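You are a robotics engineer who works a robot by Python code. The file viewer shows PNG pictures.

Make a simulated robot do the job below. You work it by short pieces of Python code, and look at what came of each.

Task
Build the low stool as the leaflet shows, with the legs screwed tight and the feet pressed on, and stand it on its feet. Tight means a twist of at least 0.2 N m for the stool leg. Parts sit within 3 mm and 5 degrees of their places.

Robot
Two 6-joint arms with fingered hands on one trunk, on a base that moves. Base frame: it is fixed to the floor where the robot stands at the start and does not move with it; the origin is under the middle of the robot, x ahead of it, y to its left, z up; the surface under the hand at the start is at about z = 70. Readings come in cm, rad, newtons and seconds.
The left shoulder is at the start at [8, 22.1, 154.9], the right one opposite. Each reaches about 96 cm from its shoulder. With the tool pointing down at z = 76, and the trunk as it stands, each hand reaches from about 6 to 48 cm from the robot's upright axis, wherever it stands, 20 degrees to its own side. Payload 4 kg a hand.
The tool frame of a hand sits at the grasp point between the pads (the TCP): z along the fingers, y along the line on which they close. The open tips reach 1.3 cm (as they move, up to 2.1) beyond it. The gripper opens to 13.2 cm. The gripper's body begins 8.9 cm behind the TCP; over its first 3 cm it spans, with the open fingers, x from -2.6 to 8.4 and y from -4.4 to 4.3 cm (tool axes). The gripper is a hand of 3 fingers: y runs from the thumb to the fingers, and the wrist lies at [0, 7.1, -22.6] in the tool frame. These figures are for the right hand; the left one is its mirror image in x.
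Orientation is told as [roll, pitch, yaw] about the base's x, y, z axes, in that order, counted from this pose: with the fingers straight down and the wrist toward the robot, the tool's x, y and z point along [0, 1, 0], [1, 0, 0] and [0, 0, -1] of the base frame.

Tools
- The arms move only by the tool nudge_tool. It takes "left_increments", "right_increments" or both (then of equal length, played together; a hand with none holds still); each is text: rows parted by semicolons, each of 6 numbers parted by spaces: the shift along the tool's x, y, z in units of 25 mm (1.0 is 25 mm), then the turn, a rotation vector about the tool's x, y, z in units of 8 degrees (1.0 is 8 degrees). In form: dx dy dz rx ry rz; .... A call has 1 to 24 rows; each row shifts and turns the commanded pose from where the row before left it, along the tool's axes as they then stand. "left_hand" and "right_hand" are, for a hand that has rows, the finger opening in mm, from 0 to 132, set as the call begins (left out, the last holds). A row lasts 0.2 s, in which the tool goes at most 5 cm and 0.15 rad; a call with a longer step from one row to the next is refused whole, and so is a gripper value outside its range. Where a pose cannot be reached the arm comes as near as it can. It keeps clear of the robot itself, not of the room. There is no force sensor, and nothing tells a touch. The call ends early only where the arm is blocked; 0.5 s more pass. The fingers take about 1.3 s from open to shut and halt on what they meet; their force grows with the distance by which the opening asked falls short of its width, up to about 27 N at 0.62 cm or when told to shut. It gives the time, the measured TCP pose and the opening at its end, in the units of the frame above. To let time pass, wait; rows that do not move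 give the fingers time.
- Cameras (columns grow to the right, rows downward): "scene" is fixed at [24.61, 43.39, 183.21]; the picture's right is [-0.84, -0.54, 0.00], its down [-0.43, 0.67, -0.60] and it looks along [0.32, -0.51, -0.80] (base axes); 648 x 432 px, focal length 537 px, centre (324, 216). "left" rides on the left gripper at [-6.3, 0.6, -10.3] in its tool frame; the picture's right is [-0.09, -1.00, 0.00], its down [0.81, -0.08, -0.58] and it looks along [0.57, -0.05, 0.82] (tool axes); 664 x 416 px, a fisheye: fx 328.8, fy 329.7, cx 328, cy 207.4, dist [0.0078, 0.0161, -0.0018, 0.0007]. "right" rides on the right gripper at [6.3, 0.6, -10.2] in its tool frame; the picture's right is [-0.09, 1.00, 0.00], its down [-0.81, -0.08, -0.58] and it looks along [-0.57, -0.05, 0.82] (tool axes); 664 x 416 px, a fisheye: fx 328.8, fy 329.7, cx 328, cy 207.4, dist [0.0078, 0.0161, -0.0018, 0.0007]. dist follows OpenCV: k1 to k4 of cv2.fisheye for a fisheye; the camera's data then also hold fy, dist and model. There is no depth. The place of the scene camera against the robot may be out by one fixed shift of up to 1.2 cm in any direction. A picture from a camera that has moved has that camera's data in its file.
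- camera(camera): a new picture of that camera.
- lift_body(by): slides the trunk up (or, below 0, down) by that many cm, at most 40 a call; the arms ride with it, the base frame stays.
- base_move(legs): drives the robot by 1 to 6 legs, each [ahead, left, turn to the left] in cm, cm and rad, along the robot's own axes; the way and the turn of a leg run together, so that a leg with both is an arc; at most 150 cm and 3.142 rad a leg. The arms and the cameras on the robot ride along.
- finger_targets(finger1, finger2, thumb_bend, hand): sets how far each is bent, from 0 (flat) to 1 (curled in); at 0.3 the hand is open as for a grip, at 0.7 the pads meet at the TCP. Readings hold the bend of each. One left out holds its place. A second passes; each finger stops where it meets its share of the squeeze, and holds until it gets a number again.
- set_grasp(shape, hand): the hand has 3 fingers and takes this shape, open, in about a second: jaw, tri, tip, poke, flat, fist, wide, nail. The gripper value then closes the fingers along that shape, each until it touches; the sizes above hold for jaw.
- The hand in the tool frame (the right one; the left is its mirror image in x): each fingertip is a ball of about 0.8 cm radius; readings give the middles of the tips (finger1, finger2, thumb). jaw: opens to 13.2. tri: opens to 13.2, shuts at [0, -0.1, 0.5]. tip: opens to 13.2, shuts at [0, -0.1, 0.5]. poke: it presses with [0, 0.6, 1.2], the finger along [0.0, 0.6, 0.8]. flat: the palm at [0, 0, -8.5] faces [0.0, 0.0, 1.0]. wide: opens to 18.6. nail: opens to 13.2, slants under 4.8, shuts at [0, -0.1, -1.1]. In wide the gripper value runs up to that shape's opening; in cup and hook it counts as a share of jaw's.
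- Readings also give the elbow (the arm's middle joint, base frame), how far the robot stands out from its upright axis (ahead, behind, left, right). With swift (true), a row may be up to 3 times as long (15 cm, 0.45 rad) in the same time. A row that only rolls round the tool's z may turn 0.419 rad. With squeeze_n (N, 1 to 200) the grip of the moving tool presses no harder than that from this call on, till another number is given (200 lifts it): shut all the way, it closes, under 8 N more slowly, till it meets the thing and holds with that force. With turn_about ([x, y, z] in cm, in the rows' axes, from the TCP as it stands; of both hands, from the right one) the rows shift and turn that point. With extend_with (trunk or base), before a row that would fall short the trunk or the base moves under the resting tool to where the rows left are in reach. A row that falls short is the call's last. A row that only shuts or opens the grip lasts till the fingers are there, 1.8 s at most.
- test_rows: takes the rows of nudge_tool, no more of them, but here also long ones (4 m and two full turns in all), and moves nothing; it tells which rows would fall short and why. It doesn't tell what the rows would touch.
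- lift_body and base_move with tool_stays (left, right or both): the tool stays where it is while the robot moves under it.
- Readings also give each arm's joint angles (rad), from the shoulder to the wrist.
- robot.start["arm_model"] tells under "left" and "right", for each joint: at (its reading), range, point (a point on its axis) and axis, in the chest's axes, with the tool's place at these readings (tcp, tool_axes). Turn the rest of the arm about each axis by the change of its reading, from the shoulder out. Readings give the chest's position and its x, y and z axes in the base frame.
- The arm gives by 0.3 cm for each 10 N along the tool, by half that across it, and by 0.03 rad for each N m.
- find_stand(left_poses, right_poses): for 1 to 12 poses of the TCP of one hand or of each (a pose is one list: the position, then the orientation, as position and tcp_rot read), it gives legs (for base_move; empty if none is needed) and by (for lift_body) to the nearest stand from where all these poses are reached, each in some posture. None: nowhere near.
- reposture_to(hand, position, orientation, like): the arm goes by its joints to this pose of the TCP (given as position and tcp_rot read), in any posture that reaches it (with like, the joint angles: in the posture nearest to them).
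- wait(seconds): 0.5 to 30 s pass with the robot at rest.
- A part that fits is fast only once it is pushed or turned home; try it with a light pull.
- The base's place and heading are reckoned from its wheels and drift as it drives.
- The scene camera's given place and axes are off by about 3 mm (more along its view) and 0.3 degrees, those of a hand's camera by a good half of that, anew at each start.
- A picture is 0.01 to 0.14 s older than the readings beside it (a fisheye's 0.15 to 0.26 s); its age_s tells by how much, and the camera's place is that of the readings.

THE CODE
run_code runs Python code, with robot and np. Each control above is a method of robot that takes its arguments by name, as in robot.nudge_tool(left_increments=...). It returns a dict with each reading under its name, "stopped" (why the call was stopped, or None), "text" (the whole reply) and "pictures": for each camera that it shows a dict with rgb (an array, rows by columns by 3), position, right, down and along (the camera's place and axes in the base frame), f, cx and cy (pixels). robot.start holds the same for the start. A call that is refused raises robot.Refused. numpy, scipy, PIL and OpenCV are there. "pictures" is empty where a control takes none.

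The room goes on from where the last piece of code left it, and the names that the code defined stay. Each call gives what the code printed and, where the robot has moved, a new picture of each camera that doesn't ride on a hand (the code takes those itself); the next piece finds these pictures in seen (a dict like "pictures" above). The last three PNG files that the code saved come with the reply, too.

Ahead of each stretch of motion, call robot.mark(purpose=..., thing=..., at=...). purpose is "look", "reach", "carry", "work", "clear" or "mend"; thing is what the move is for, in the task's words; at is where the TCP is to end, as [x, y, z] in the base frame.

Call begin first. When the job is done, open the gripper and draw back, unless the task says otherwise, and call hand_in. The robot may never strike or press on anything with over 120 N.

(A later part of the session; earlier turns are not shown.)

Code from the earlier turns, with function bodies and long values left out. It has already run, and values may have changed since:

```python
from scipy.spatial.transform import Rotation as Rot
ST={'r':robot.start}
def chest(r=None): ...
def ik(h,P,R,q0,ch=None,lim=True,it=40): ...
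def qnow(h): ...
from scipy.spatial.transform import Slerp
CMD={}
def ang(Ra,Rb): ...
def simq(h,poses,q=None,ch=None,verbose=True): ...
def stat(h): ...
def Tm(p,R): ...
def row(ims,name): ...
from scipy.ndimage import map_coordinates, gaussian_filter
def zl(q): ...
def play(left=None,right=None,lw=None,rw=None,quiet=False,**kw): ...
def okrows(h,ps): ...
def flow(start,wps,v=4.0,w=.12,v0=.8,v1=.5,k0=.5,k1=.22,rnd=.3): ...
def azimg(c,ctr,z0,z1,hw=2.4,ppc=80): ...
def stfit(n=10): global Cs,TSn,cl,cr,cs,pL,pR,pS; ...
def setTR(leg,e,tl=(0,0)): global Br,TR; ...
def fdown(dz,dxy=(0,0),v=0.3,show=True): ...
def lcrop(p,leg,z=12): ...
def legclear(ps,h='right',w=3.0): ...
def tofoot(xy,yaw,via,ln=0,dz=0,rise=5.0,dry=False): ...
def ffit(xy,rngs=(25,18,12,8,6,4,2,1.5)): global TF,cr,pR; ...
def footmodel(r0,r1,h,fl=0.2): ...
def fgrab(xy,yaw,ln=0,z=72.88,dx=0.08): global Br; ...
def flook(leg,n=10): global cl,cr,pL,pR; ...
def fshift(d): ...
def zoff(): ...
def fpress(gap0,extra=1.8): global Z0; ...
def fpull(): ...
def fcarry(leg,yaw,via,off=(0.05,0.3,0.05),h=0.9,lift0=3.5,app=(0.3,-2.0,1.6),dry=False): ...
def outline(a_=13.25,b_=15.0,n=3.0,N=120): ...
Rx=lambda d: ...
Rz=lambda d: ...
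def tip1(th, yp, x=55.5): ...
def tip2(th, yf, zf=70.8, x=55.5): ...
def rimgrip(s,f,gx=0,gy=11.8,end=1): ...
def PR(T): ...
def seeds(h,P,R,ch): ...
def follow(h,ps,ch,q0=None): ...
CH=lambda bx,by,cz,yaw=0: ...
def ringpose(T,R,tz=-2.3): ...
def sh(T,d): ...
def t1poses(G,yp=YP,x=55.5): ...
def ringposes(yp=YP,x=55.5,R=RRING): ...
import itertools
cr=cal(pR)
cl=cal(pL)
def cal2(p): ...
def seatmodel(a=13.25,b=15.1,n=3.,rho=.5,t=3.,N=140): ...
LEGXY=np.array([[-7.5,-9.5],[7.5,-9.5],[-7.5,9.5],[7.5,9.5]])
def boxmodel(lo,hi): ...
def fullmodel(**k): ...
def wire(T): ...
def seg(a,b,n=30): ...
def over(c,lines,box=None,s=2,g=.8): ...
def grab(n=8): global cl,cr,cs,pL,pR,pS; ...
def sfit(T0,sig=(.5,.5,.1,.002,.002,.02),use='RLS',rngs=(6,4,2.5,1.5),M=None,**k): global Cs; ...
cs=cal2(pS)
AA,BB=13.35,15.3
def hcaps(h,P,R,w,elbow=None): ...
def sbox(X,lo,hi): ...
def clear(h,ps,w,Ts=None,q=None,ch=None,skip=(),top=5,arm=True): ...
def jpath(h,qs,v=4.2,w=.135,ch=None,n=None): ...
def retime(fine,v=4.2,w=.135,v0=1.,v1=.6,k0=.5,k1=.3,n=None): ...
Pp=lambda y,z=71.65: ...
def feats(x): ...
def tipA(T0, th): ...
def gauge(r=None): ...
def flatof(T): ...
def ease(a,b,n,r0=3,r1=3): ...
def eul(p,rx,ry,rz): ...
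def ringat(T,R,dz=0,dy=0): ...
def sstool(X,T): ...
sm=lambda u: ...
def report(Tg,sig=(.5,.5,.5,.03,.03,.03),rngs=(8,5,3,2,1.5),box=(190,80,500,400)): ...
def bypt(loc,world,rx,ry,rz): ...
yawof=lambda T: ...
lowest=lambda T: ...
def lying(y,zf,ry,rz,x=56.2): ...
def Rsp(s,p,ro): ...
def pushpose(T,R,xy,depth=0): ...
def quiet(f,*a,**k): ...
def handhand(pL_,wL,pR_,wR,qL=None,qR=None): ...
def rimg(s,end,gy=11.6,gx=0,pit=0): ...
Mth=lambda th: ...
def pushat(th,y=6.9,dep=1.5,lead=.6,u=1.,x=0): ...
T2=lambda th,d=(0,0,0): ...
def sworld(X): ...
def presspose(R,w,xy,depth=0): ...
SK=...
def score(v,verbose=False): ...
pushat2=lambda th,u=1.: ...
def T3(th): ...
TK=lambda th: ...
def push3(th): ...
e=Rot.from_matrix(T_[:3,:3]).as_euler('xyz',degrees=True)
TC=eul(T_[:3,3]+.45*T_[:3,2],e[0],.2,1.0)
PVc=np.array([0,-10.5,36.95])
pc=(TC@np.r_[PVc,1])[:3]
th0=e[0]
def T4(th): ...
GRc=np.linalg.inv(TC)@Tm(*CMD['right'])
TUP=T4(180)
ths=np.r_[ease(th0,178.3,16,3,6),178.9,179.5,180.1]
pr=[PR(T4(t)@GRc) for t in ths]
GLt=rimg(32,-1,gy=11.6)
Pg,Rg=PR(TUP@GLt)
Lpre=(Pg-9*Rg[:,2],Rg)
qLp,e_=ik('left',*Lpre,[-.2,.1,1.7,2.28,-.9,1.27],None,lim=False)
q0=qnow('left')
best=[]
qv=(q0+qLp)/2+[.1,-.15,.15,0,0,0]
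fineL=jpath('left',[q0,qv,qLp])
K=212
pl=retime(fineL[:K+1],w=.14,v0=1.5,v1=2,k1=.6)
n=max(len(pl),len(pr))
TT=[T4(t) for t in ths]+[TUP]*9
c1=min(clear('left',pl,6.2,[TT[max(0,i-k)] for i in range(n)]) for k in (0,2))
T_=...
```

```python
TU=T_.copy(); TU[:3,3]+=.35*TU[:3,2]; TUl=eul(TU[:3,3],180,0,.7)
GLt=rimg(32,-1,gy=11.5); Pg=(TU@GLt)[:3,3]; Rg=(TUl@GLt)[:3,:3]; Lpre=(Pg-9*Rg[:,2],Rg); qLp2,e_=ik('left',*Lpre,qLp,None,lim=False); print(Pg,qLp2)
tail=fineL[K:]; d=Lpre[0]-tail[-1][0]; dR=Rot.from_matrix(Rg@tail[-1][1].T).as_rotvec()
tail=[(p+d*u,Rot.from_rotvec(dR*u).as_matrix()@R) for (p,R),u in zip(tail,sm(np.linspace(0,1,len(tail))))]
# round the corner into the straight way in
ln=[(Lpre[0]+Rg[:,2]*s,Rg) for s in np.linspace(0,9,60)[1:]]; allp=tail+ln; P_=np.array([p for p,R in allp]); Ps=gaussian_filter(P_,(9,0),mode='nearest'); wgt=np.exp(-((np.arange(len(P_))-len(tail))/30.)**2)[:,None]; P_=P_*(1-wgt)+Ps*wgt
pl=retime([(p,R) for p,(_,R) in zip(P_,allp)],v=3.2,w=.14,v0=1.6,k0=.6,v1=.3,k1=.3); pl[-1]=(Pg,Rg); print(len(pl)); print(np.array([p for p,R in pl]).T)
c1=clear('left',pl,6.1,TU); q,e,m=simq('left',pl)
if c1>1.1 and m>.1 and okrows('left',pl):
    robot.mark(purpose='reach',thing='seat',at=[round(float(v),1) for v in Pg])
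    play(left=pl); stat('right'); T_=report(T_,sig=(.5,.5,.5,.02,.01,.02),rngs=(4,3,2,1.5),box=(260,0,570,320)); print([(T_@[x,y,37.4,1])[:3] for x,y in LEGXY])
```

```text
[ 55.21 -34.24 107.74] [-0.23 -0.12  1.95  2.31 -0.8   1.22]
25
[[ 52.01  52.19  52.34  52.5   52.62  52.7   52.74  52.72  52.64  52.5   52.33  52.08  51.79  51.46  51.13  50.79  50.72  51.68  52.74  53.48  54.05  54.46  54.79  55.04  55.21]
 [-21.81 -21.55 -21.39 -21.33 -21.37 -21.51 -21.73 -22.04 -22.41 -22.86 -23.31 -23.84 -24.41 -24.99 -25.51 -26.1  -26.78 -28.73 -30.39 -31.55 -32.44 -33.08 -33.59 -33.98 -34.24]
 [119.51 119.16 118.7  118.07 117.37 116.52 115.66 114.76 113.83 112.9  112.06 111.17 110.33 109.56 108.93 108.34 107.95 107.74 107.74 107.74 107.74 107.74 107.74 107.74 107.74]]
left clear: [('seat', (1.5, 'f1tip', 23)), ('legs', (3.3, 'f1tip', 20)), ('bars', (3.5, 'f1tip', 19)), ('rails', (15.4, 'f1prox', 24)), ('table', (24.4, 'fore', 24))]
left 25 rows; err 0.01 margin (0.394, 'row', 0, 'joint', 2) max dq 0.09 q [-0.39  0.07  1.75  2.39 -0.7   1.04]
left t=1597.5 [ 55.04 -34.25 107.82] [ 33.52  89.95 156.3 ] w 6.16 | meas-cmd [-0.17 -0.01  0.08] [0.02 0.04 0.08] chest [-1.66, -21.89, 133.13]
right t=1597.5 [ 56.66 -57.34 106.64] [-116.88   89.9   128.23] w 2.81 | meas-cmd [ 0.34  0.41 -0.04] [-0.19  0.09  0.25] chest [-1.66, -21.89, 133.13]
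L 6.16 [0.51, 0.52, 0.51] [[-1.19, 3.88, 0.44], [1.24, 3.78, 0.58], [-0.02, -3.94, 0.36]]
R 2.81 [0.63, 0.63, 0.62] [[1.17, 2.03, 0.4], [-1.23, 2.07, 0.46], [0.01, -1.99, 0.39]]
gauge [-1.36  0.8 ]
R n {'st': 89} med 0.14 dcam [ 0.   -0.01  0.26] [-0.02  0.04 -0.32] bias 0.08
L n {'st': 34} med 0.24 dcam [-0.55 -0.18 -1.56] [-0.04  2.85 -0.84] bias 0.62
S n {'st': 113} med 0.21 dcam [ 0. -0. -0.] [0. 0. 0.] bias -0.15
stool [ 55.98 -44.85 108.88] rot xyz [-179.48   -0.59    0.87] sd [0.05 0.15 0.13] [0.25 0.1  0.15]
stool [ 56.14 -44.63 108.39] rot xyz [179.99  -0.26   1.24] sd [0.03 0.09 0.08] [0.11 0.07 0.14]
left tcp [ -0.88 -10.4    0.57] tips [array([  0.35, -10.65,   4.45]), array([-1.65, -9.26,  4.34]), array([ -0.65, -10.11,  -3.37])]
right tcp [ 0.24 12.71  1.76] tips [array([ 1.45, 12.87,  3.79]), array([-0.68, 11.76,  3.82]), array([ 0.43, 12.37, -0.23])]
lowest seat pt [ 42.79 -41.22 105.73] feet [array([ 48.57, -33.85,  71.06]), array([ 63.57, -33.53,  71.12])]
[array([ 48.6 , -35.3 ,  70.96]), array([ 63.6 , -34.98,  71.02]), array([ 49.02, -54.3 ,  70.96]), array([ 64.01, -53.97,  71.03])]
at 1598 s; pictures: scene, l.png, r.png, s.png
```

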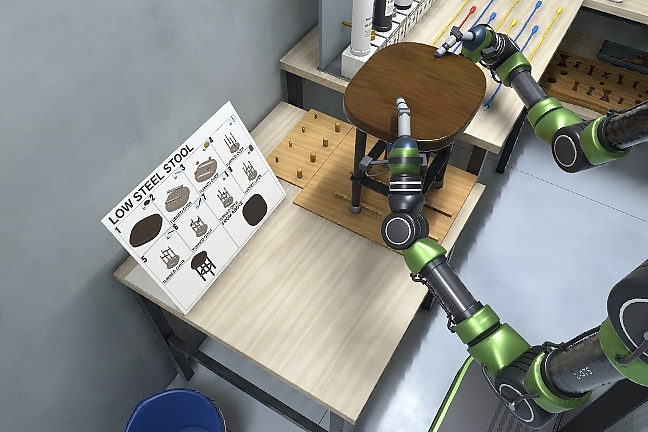

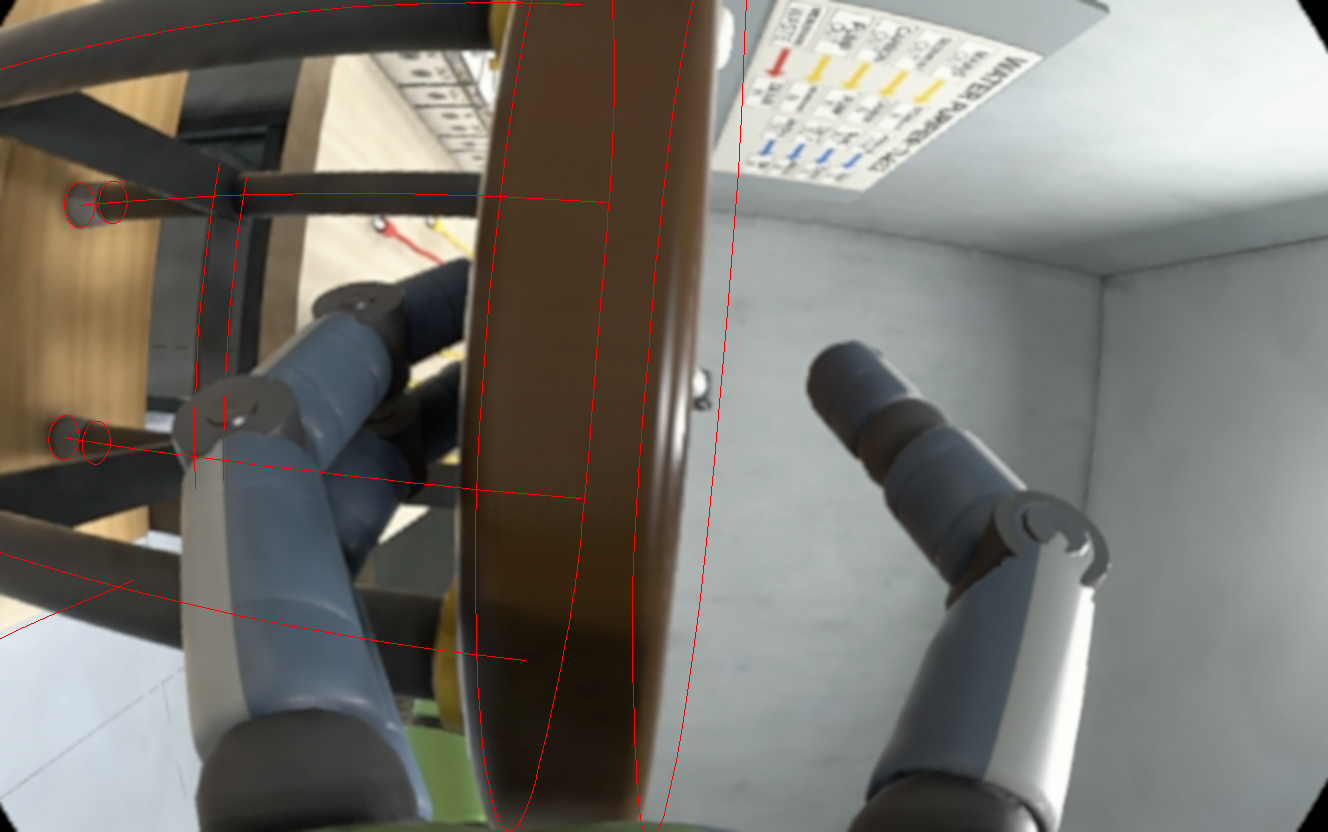

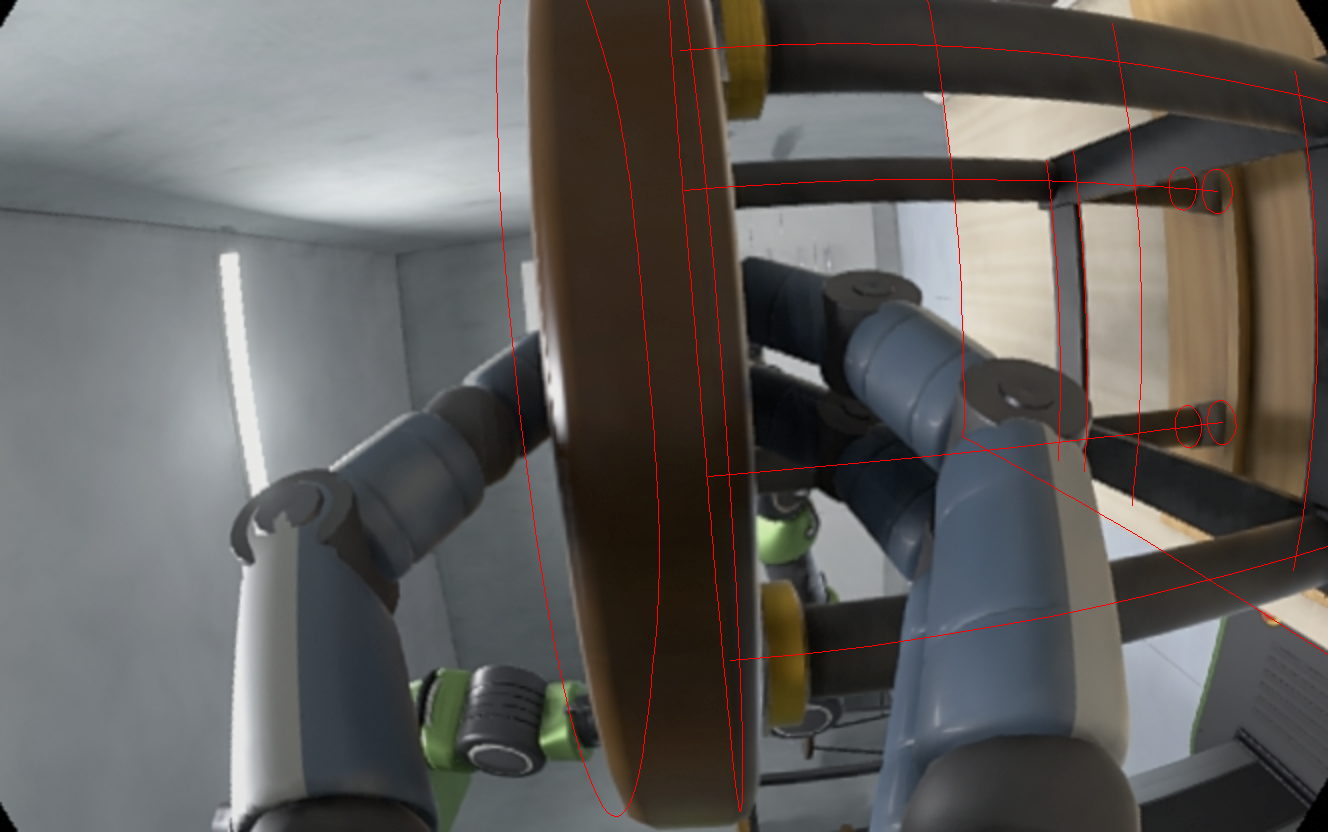

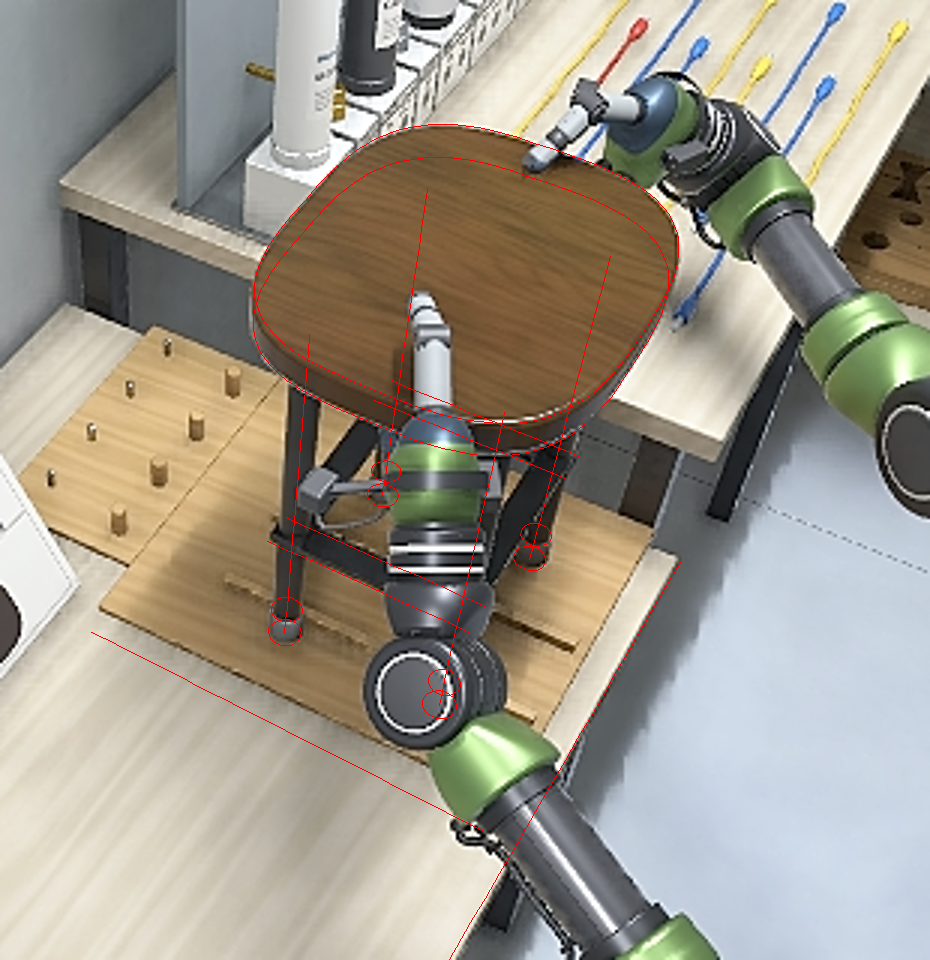

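```python
TU=eul([56.15,-44.63,108.1],180,0,1.1); G0u=gauge()
GRt=rimg(26,1,gy=11.4); GLt=rimg(32,-1,gy=11.4)
tR=PR(TU@GRt); tL=PR(TU@GLt); tR[0][2]=106.72; tL[0][2]=106.72; print(tR[0],CMD['right'][0],tL[0],CMD['left'][0],np.degrees(ang(tR[1],CMD['right'][1])),np.degrees(ang(tL[1],CMD['left'][1])))
def blend(a,b,u): return (a[0]+(b[0]-a[0])*u,Slerp([0,1],Rot.from_matrix([a[1],b[1]]))(u).as_matrix())
zs=ease(0,3.9,10,4,3)
pr=[CMD['right']]*2+[blend(CMD['right'],tR,u) for u in (.3,.7,1,1)]+[(tR[0]+[0,0,z],tR[1]) for z in zs]
pl=[blend(CMD['left'],tL,u) for u in (.25,.6,.9,1,1,1)]+[(tL[0]+[0,0,z],tL[1]) for z in zs]
simq('left',pl); simq('right',pr); clear('left',pl[:6],3.3,TU,skip=[('seat','tip')]); clear('right',pr[:6],3.3,TU,skip=[('seat','tip')])
if okrows('left',pl) and okrows('right',pr):
    robot.mark(purpose='carry',thing='stool',at=[round(float(v),1) for v in pr[-1][0]])
    play(left=pl,right=pr,lw=33,rw=33); T_=report(sh(TU,[0,0,2.7]),sig=(.5,.5,.5,.02,.02,.02),rngs=(8,5,3,2,1.5),box=(260,0,570,320)); print([(T_@[x,y,37.4,1])[:3] for x,y in LEGXY])
```

```text
[ 56.18 -56.44 106.72] [ 56.32 -57.75 106.68] [ 55.69 -32.86 106.72] [ 55.21 -34.24 107.74] 0.36312338439558817 0.40000000000000074
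left 16 rows; err 0.01 margin (0.464, 'row', 5, 'joint', 3) max dq 0.03 q [-0.36  0.07  1.83  2.3  -0.65  1.16]
right 16 rows; err 0.01 margin (0.293, 'row', 1, 'joint', 4) max dq 0.03 q [ 0.68  0.41  1.37  2.3  -1.62  1.89]
left clear: [('seat', (0.5, 'f1prox', 0)), ('legs', (2.2, 'f1prox', 0)), ('bars', (2.4, 'f1prox', 0)), ('rails', (16.3, 'f1prox', 5)), ('table', (23.7, 'fore', 5))]
right clear: [('seat', (1.7, 'f2prox', 5)), ('legs', (3.5, 'f2mid', 5)), ('bars', (3.8, 'f2mid', 4)), ('t2', (8.8, 'wrist', 1)), ('rails', (16.4, 'f2prox', 5))]
left t=1601.4 [ 55.72 -33.05 110.  ] [ 17.3   89.32 140.37] w 3.33 | meas-cmd [ 0.03 -0.19 -0.62] [ 0.43  0.52 -0.03] chest [-1.22, -22.23, 133.09]
right t=1601.4 [ 56.54 -56.43 110.08] [ -44.86   89.73 -159.8 ] w 3.33 | meas-cmd [ 0.36  0.01 -0.54] [-0.09  0.26 -0.04] chest [-1.22, -22.23, 133.09]
L 3.33 [0.6, 0.6, 0.6] [[-1.12, 2.43, 0.46], [1.12, 2.46, 0.44], [-0.05, -2.59, 0.41]]
R 3.33 [0.63, 0.63, 0.6] [[1.17, 2.03, 0.4], [-1.16, 1.97, 0.44], [0.02, -2.31, 0.19]]
gauge [1.62 4.55]
R n {'st': 100} med 0.15 dcam [-0.64 -0.13  0.08] [-0.14 -0.7  -0.22] bias 0.21
L n {'st': 115} med 0.14 dcam [ 0.22 -0.09  0.01] [-0.18  0.1  -0.2 ] bias -0.11
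S n {'st': 148} med 0.16 dcam [0. 0. 0.] [-0.  0.  0.] bias -0.05
stool [ 56.4  -44.8  111.49] rot xyz [179.09   0.06   1.21] sd [0.03 0.08 0.07] [0.11 0.07 0.12]
stool [ 56.37 -44.71 111.57] rot xyz [179.1    0.08   1.24] sd [0.03 0.09 0.07] [0.1  0.06 0.12]
left tcp [ -0.39 -11.69   1.39] tips [array([  0.78, -11.95,   3.82]), array([ -1.13, -10.78,   3.86]), array([ -0.11, -11.31,  -1.19])]
right tcp [-0.08 11.7   1.67] tips [array([ 1.14, 11.83,  3.71]), array([-0.93, 10.77,  3.63]), array([ 0.03, 11.57, -0.64])]
lowest seat pt [ 59.7  -29.48 108.73] feet [array([ 48.59, -34.51,  74.11]), array([ 63.59, -34.18,  74.09])]
[array([ 48.62, -35.96,  74.04]), array([ 63.62, -35.63,  74.01]), array([ 49.03, -54.95,  74.33]), array([ 64.03, -54.63,  74.31])]
at 1602 s; pictures: scene, l.png, r.png, s.png
```

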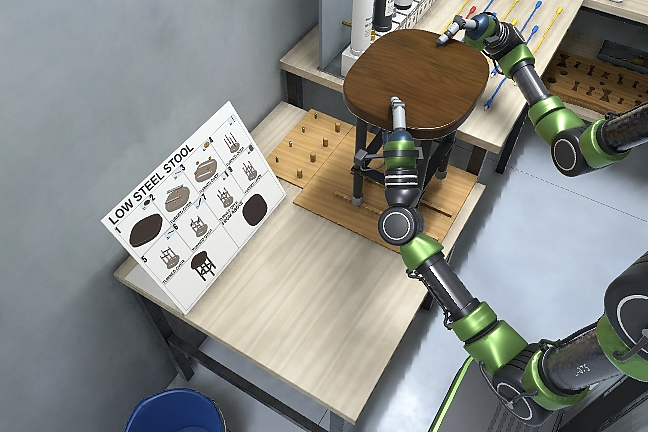

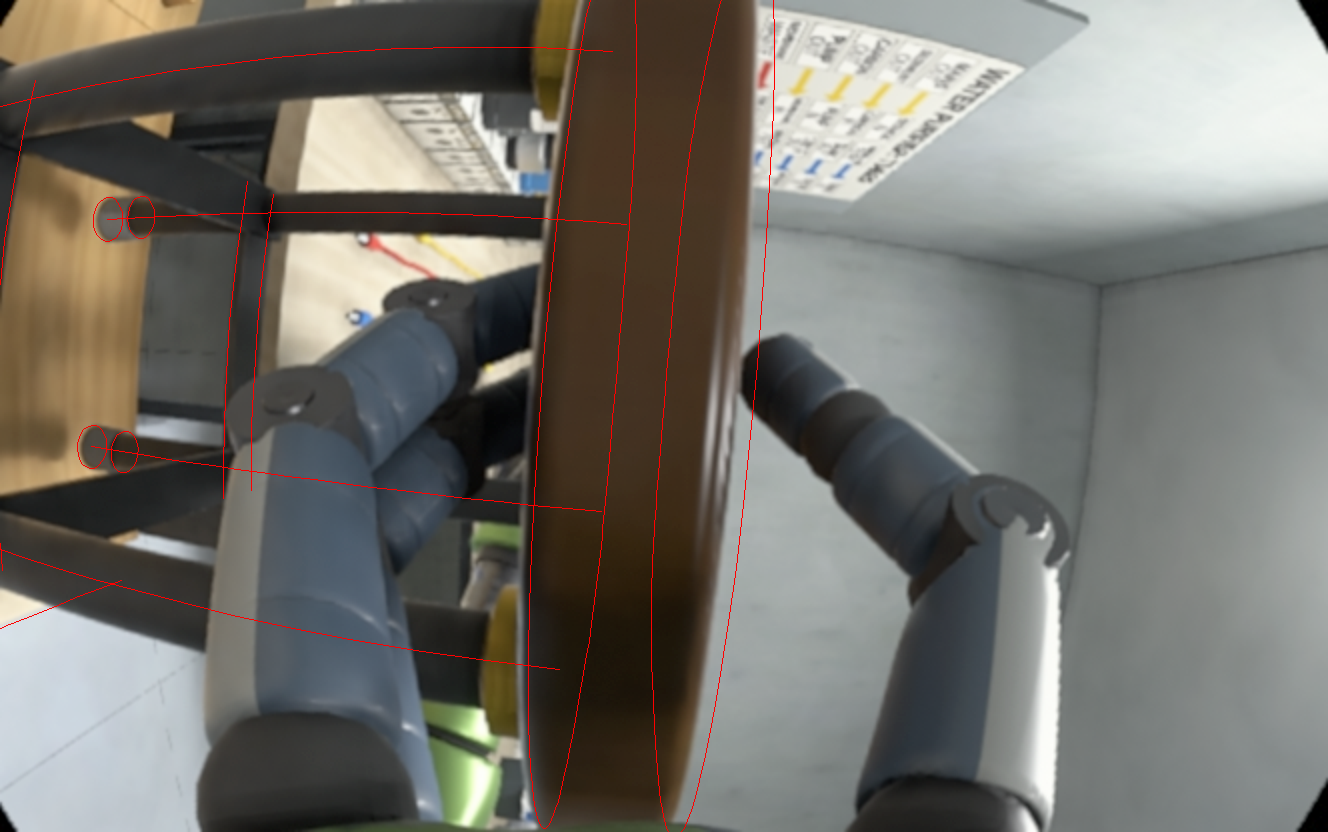

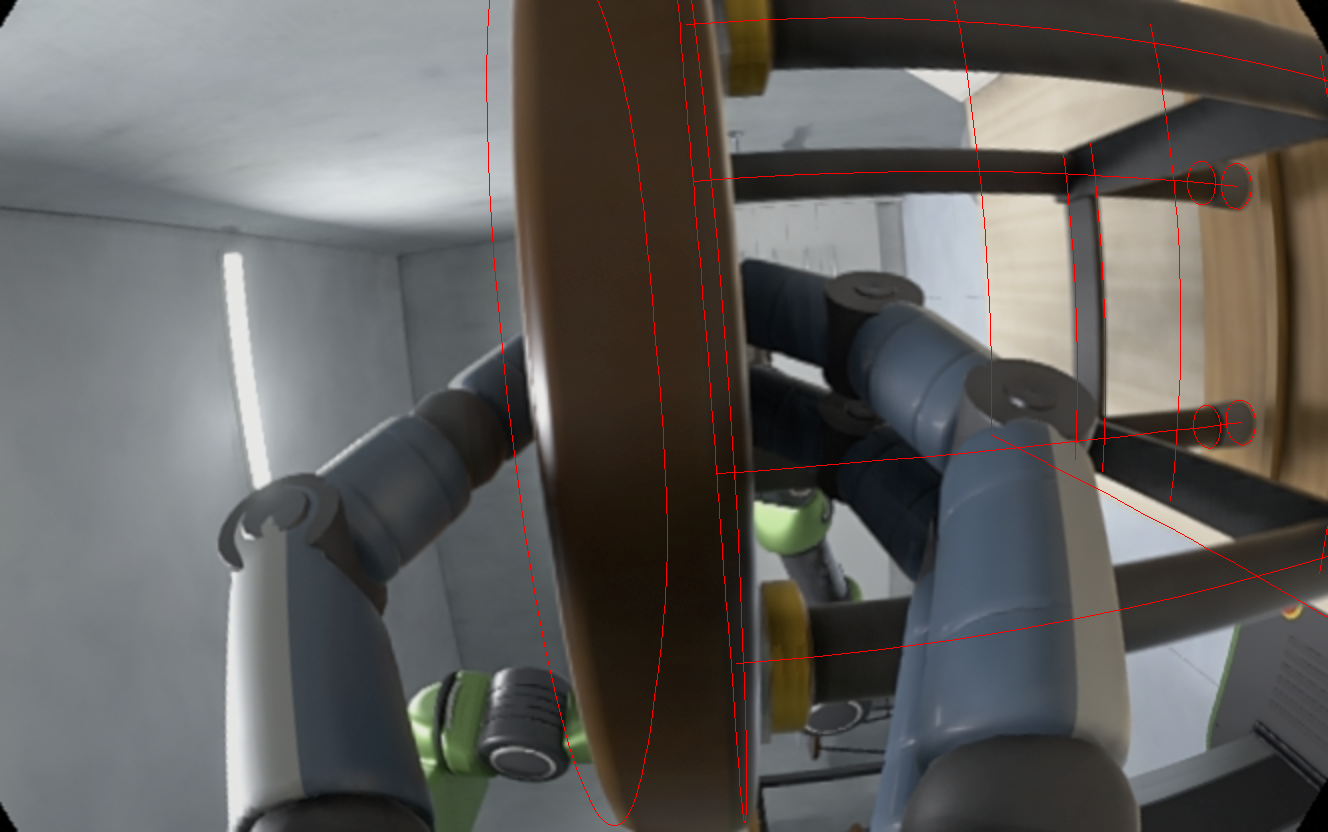

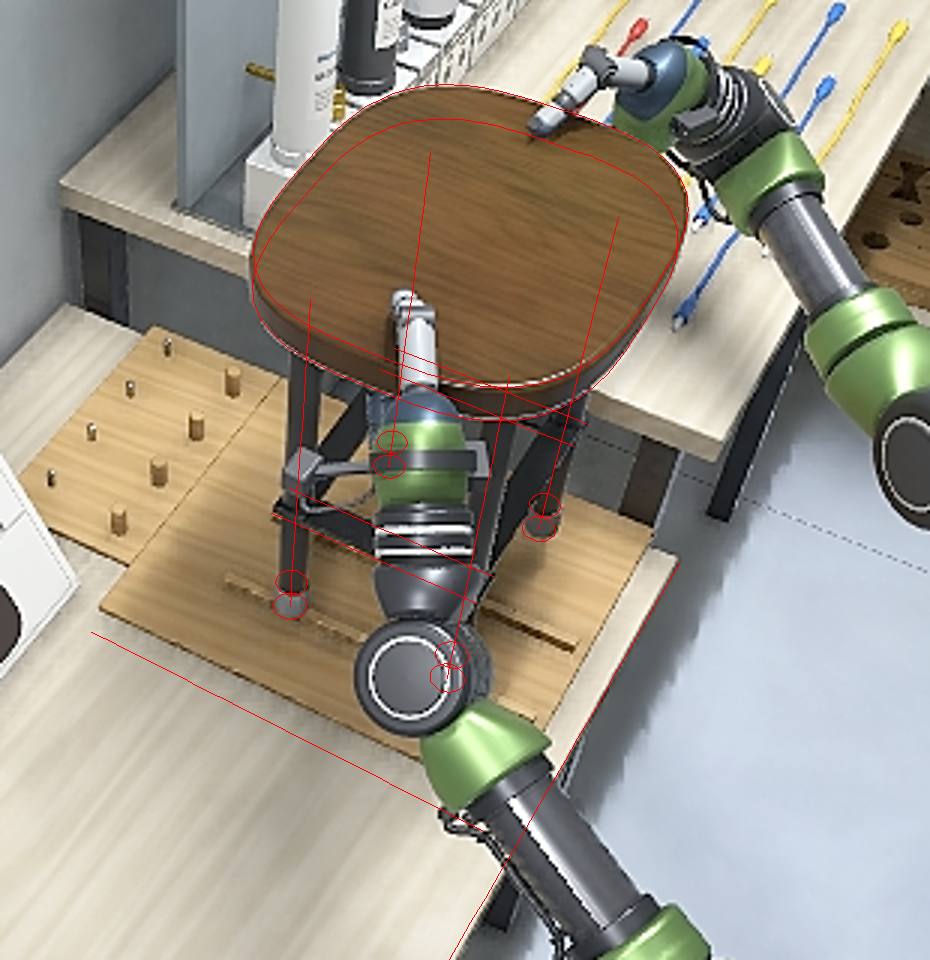

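```python
L0,R0=CMD['left'],CMD['right']
s0=(np.zeros(3),np.eye(3))
wps=[(np.array([0,25.,0]),np.eye(3)),(np.array([-.2,33.5,-1.4]),np.eye(3)),(np.array([-.2,35.5,-3.0]),np.eye(3))]
fl=flow(s0,wps,v=1.9,v0=.3,v1=.25,k0=.35,k1=.22)
ds=np.array([p for p,_ in fl]); print(len(ds)); print(np.round(ds,2))
pl=[(L0[0]+d,L0[1]) for d in ds]; pr=[(R0[0]+d,R0[1]) for d in ds]
print(okrows('left',pl),okrows('right',pr))
print(simq('left',pl)); print(simq('right',pr))
Ts=[sh(T_,d) for d in ds]
print(SK)
clear('left',pl,33,Ts,skip=SK); clear('right',pr,33,Ts,skip=SK)
```

```text
28
[[ 0.    0.36  0.  ]
 [ 0.    0.87  0.  ]
 [ 0.    1.52  0.  ]
 [ 0.    2.53  0.  ]
 [ 0.    3.83  0.  ]
 [ 0.    5.64  0.  ]
 [ 0.    7.45  0.  ]
 [ 0.    9.33  0.  ]
 [ 0.   11.14  0.  ]
 [ 0.   13.02  0.  ]
 [ 0.   14.83  0.  ]
 [ 0.   16.71  0.  ]
 [ 0.   18.52  0.  ]
 [ 0.   20.4   0.  ]
 [-0.   22.21 -0.01]
 [-0.01 24.09 -0.09]
 [-0.03 25.88 -0.24]
 [-0.07 27.75 -0.46]
 [-0.1  29.46 -0.73]
 [-0.14 30.96 -0.98]
 [-0.17 32.17 -1.18]
 [-0.19 33.07 -1.4 ]
 [-0.2  33.77 -1.72]
 [-0.2  34.31 -2.06]
 [-0.2  34.71 -2.37]
 [-0.2  35.05 -2.64]
 [-0.2  35.33 -2.86]
 [-0.2  35.5  -3.  ]]
True True
left 28 rows; err 0.01 margin (0.567, 'row', 0, 'joint', 3) max dq 0.05 q [ 0.53  0.13  1.68  2.25 -1.38  1.72]
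(array([ 0.53,  0.13,  1.68,  2.25, -1.38,  1.72]), np.float64(0.009246112788058019), 0.567)
right 28 rows; err 0.01 margin (0.4, 'row', 0, 'joint', 4) max dq 0.04 q [-0.07  0.07  1.75  2.24 -1.03  1.44]
(array([-0.07,  0.07,  1.75,  2.24, -1.03,  1.44]), np.float64(0.008687605448155862), 0.4)
[('tray', 'tip'), ('tray', 'mid'), ('table', 'tip'), ('table', 'mid'), ('ribs', 'tip'), ('ribs', 'mid'), ('tray', 'prox'), ('table', 'prox'), ('ribs', 'prox')]
left clear: [('seat', (2.2, 'f1prox', 0)), ('legs', (4.0, 'f1prox', 27)), ('rails', (4.6, 'f1mid', 0)), ('bars', (4.7, 'f1prox', 27)), ('feet', (15.5, 'f1mid', 27))]
right clear: [('seat', (2.7, 'f2prox', 27)), ('legs', (3.8, 'f2mid', 0)), ('rails', (4.1, 'f2mid', 27)), ('bars', (5.1, 'f2prox', 27)), ('t2', (7.5, 'f1mid', 0))]
at 1602 s; pictures: scene
```

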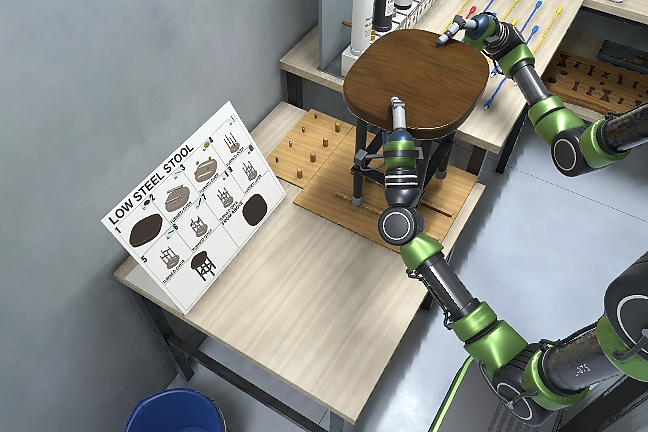

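```python
fl=flow(s0,wps,v=2.4,v0=.35,v1=.3,k0=.42,k1=.26)
ds=np.array([p for p,_ in fl]); print(len(ds)); print(np.round(np.diff(ds[:,1]),2))
assert len(ds)<=24
pl=[(L0[0]+d,L0[1]) for d in ds]; pr=[(R0[0]+d,R0[1]) for d in ds]
assert okrows('left',pl) and okrows('right',pr)
robot.mark(purpose='carry',thing='stool',at=[float(v) for v in pl[-1][0]])
play(left=pl,right=pr)
T_=report(sh(T_,ds[-1]),box=(130,60,480,400))
```

```text
23
[0.63 0.9  1.45 2.08 2.35 2.26 2.35 2.35 2.26 2.35 2.35 2.25 2.33 2.24 1.96 1.43 1.12 0.79 0.59 0.42 0.35 0.21]
left t=1607.0 [ 55.69   2.61 107.16] [ 28.99  89.55 151.95] w 3.32 | meas-cmd [ 0.2  -0.03 -0.46] [ 0.21  0.39 -0.14] chest [-1.27, -21.7, 133.15]
right t=1607.0 [ 56.16 -20.94 106.99] [ -17.7    89.78 -132.81] w 3.25 | meas-cmd [ 0.18 -0.   -0.63] [-0.16  0.15 -0.21] chest [-1.27, -21.7, 133.15]
L 3.32 [0.59, 0.6, 0.6] [[-1.12, 2.43, 0.46], [1.12, 2.46, 0.44], [-0.05, -2.59, 0.41]]
R 3.25 [0.61, 0.61, 0.6] [[1.24, 2.38, 0.46], [-1.2, 2.36, 0.55], [-0.06, -2.22, 0.29]]
gauge [-0.96  4.61]
R n {'st': 98} med 0.11 dcam [ 0.01 -0.02  0.28] [-0.14  0.01 -0.22] bias 0.10
L n {'st': 109} med 0.18 dcam [ 0.32  0.09 -0.29] [-0.31  0.15 -0.07] bias -0.08
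S n {'st': 132} med 0.20 dcam [ 0. -0.  0.] [ 0.  0. -0.] bias -0.21
stool [ 56.16  -8.78 108.66] rot xyz [179.41   0.21   0.93] sd [0.05 0.07 0.11] [0.11 0.07 0.09]
stool [ 56.12  -8.72 108.78] rot xyz [179.46   0.22   0.88] sd [0.04 0.06 0.09] [0.11 0.07 0.1 ]
left tcp [ -0.25 -11.35   1.51] tips [array([  0.94, -11.58,   3.94]), array([ -0.97, -10.41,   3.98]), array([  0.02, -10.99,  -1.07])]
right tcp [-0.14 12.21  1.9 ] tips [array([ 1.18, 12.32,  4.28]), array([-0.98, 11.17,  4.26]), array([-0.07, 11.93, -0.32])]
lowest seat pt [ 63.38   5.71 106.01] feet [array([48.31,  1.77, 71.41]), array([63.31,  2.  , 71.35])]
at 1608 s; pictures: scene, l.png, r.png, s.png
```

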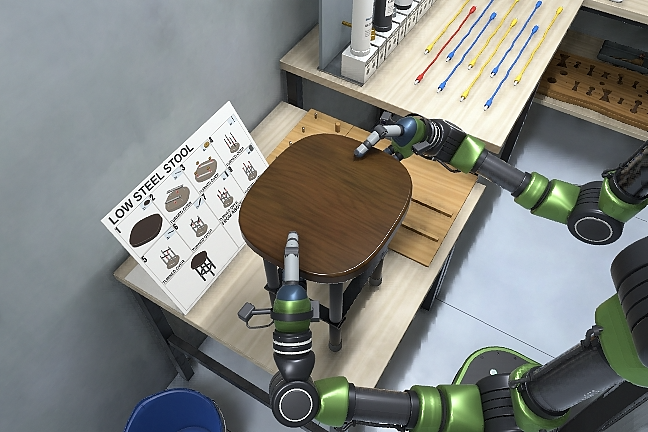

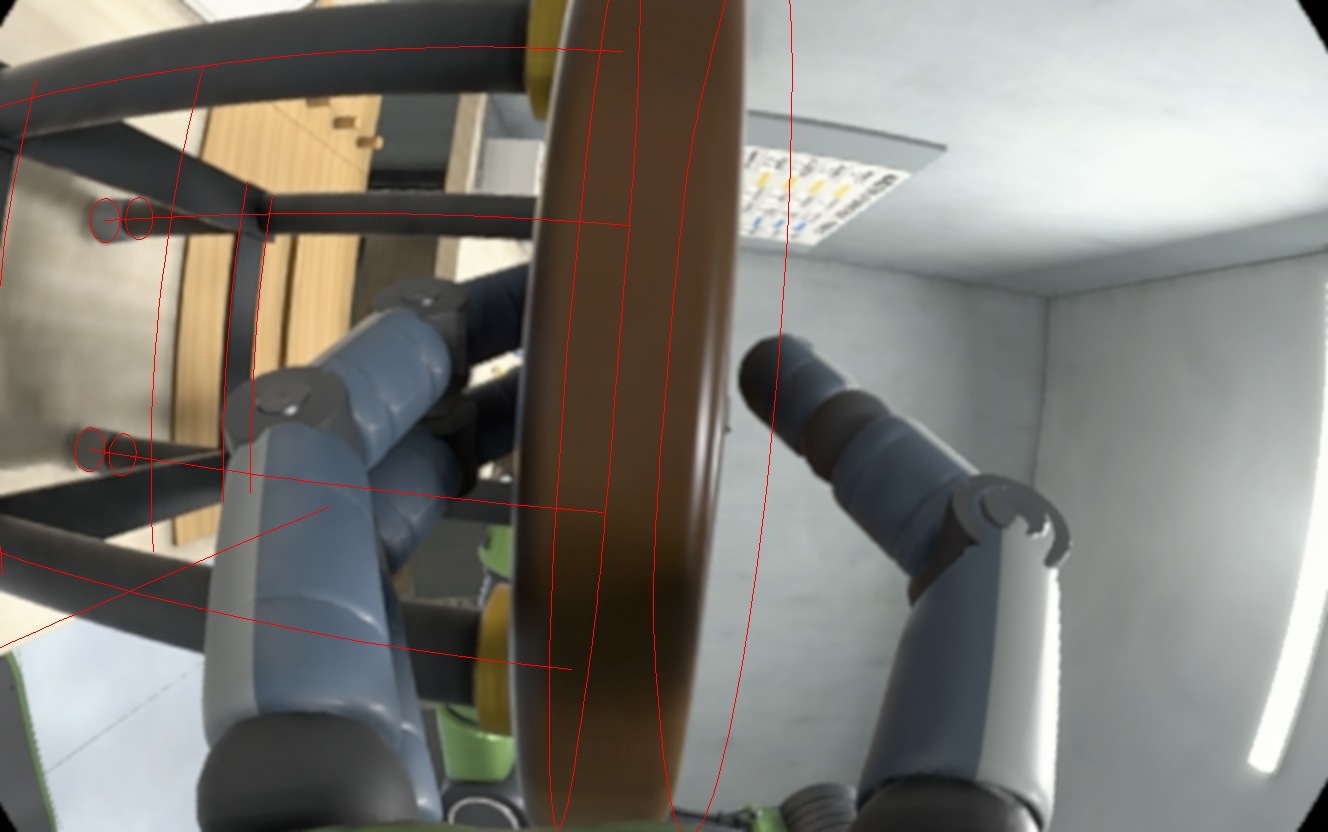

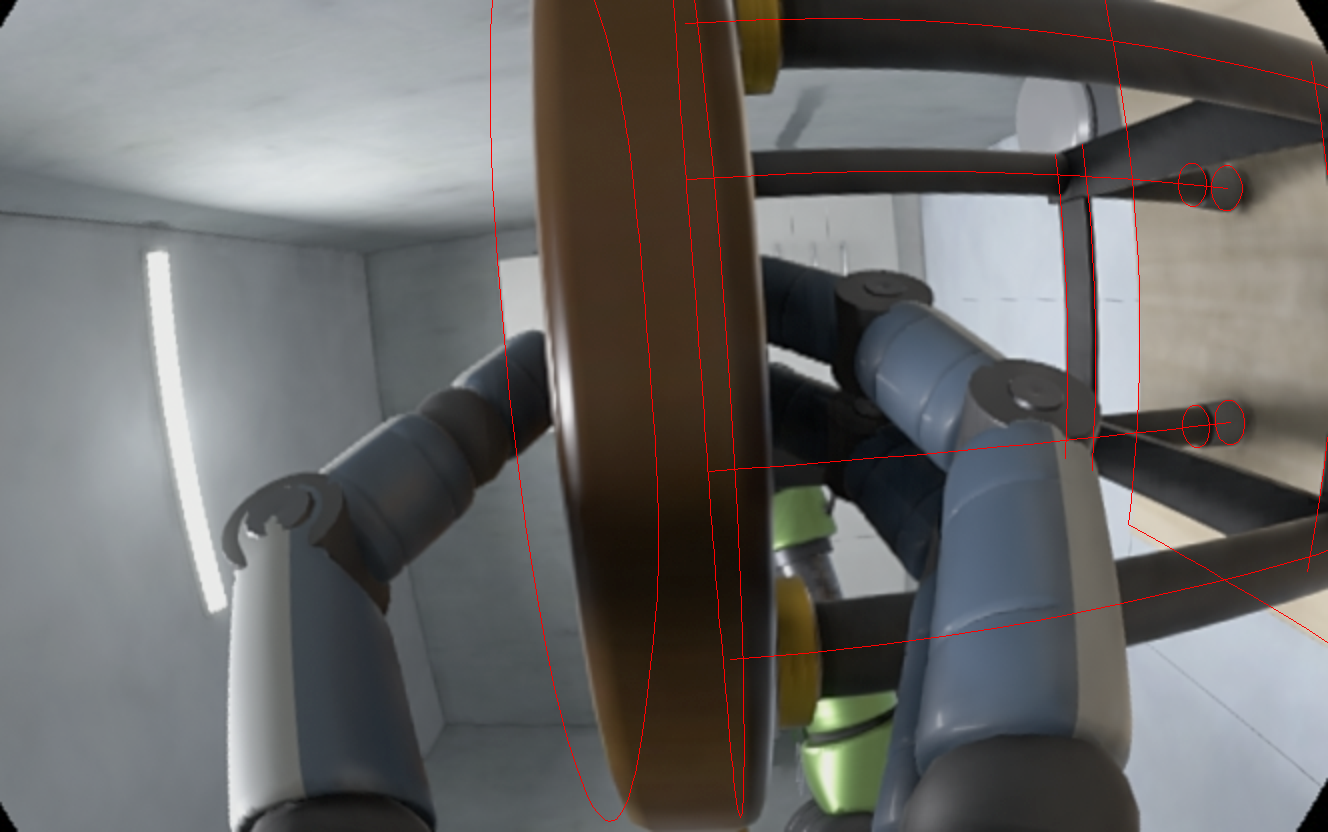

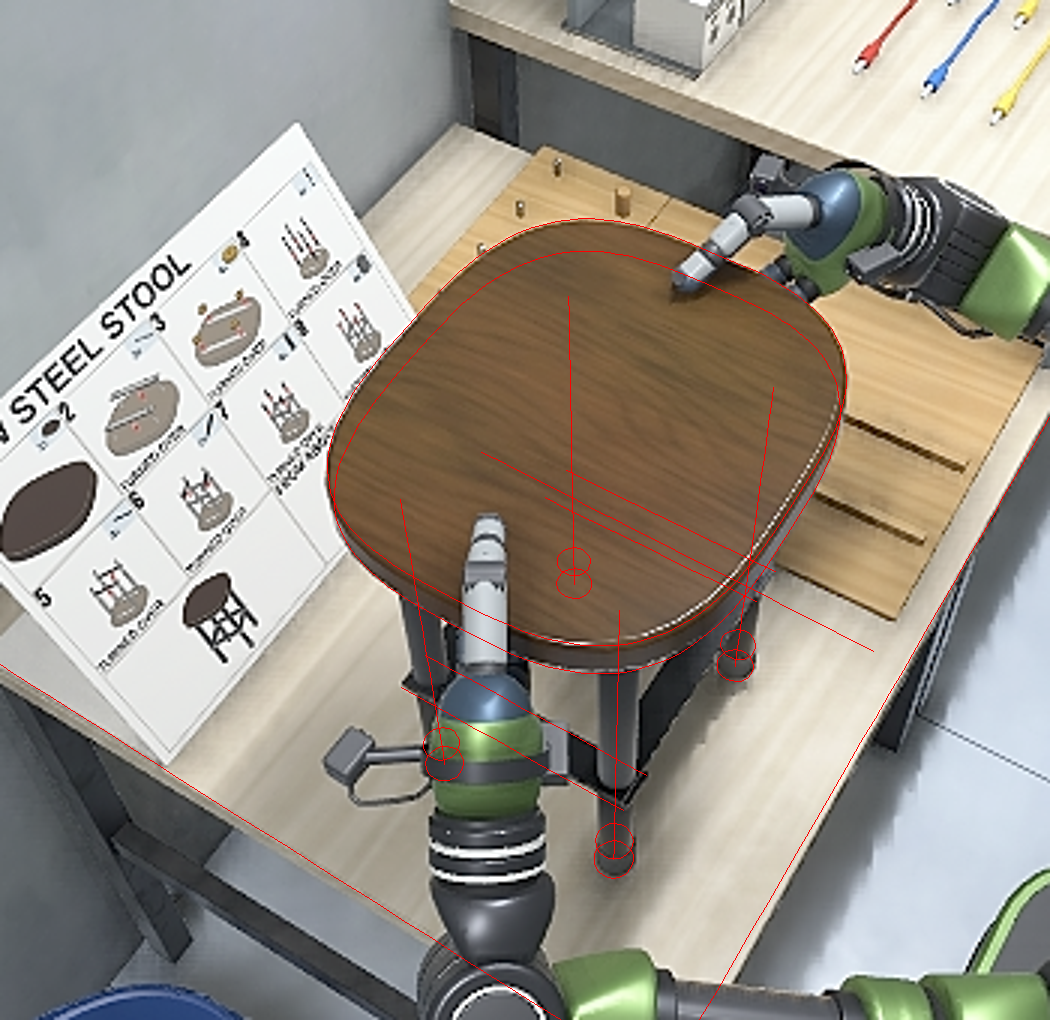

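```python
L0,R0=CMD['left'],CMD['right']
dz=-np.cumsum([.25,.3,.3,.25,.25,.2,.15,.1])
pl=[(L0[0]+[0,0,d],L0[1]) for d in dz]; pr=[(R0[0]+[0,0,d],R0[1]) for d in dz]
robot.mark(purpose='carry',thing='stool',at=[float(v) for v in pl[-1][0]])
play(left=pl,right=pr)
T_=report(sh(T_,[0,0,-1.1]),box=(130,60,480,400))
```

```text
left t=1610.0 [ 55.48   2.57 105.76] [ 33.69  89.84 156.7 ] w 3.15 | meas-cmd [-0.01 -0.07 -0.06] [ 0.06  0.15 -0.09] chest [-1.39, -21.71, 133.16]
right t=1610.0 [ 56.01 -20.79 105.72] [ 26.05  89.99 -89.07] w 3.08 | meas-cmd [ 0.03  0.15 -0.1 ] [-0.01 -0.   -0.22] chest [-1.39, -21.71, 133.16]
L 3.15 [0.64, 0.64, 0.6] [[-1.15, 1.87, 0.41], [1.23, 1.93, 0.39], [-0.05, -2.59, 0.41]]
R 3.08 [0.64, 0.64, 0.6] [[1.21, 1.92, 0.53], [-1.21, 1.85, 0.42], [0.05, -2.37, 0.27]]
gauge [-0.25  2.12]
R n {'st': 98} med 0.18 dcam [-0.93  0.01  0.4 ] [-0.02 -0.12 -0.1 ] bias 0.09
L n {'st': 114} med 0.18 dcam [-0.14  0.03 -0.48] [-0.26  0.3  -0.07] bias -0.04
S n {'st': 116} med 0.11 dcam [ 0. -0.  0.] [ 0.  0. -0.] bias -0.41
stool [ 55.8   -8.69 107.97] rot xyz [179.77  -0.2    1.05] sd [0.05 0.07 0.1 ] [0.11 0.08 0.09]
stool [ 55.79  -8.67 108.01] rot xyz [179.74  -0.2    1.03] sd [0.04 0.06 0.09] [0.1  0.07 0.09]
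left tcp [ -0.12 -11.25   2.2 ] tips [array([  1.06, -11.52,   4.07]), array([ -0.97, -10.28,   4.13]), array([  0.16, -10.92,  -0.39])]
right tcp [-0.01 12.11  2.34] tips [array([ 1.3 , 12.16,  4.27]), array([-0.92, 11.19,  4.18]), array([ 0.16, 11.9 , -0.03])]
lowest seat pt [ 45.92   4.21 105.31] feet [array([48.23,  1.98, 70.63]), array([63.23,  2.25, 70.68])]
at 1610 s; pictures: scene, l.png, r.png, s.png
```

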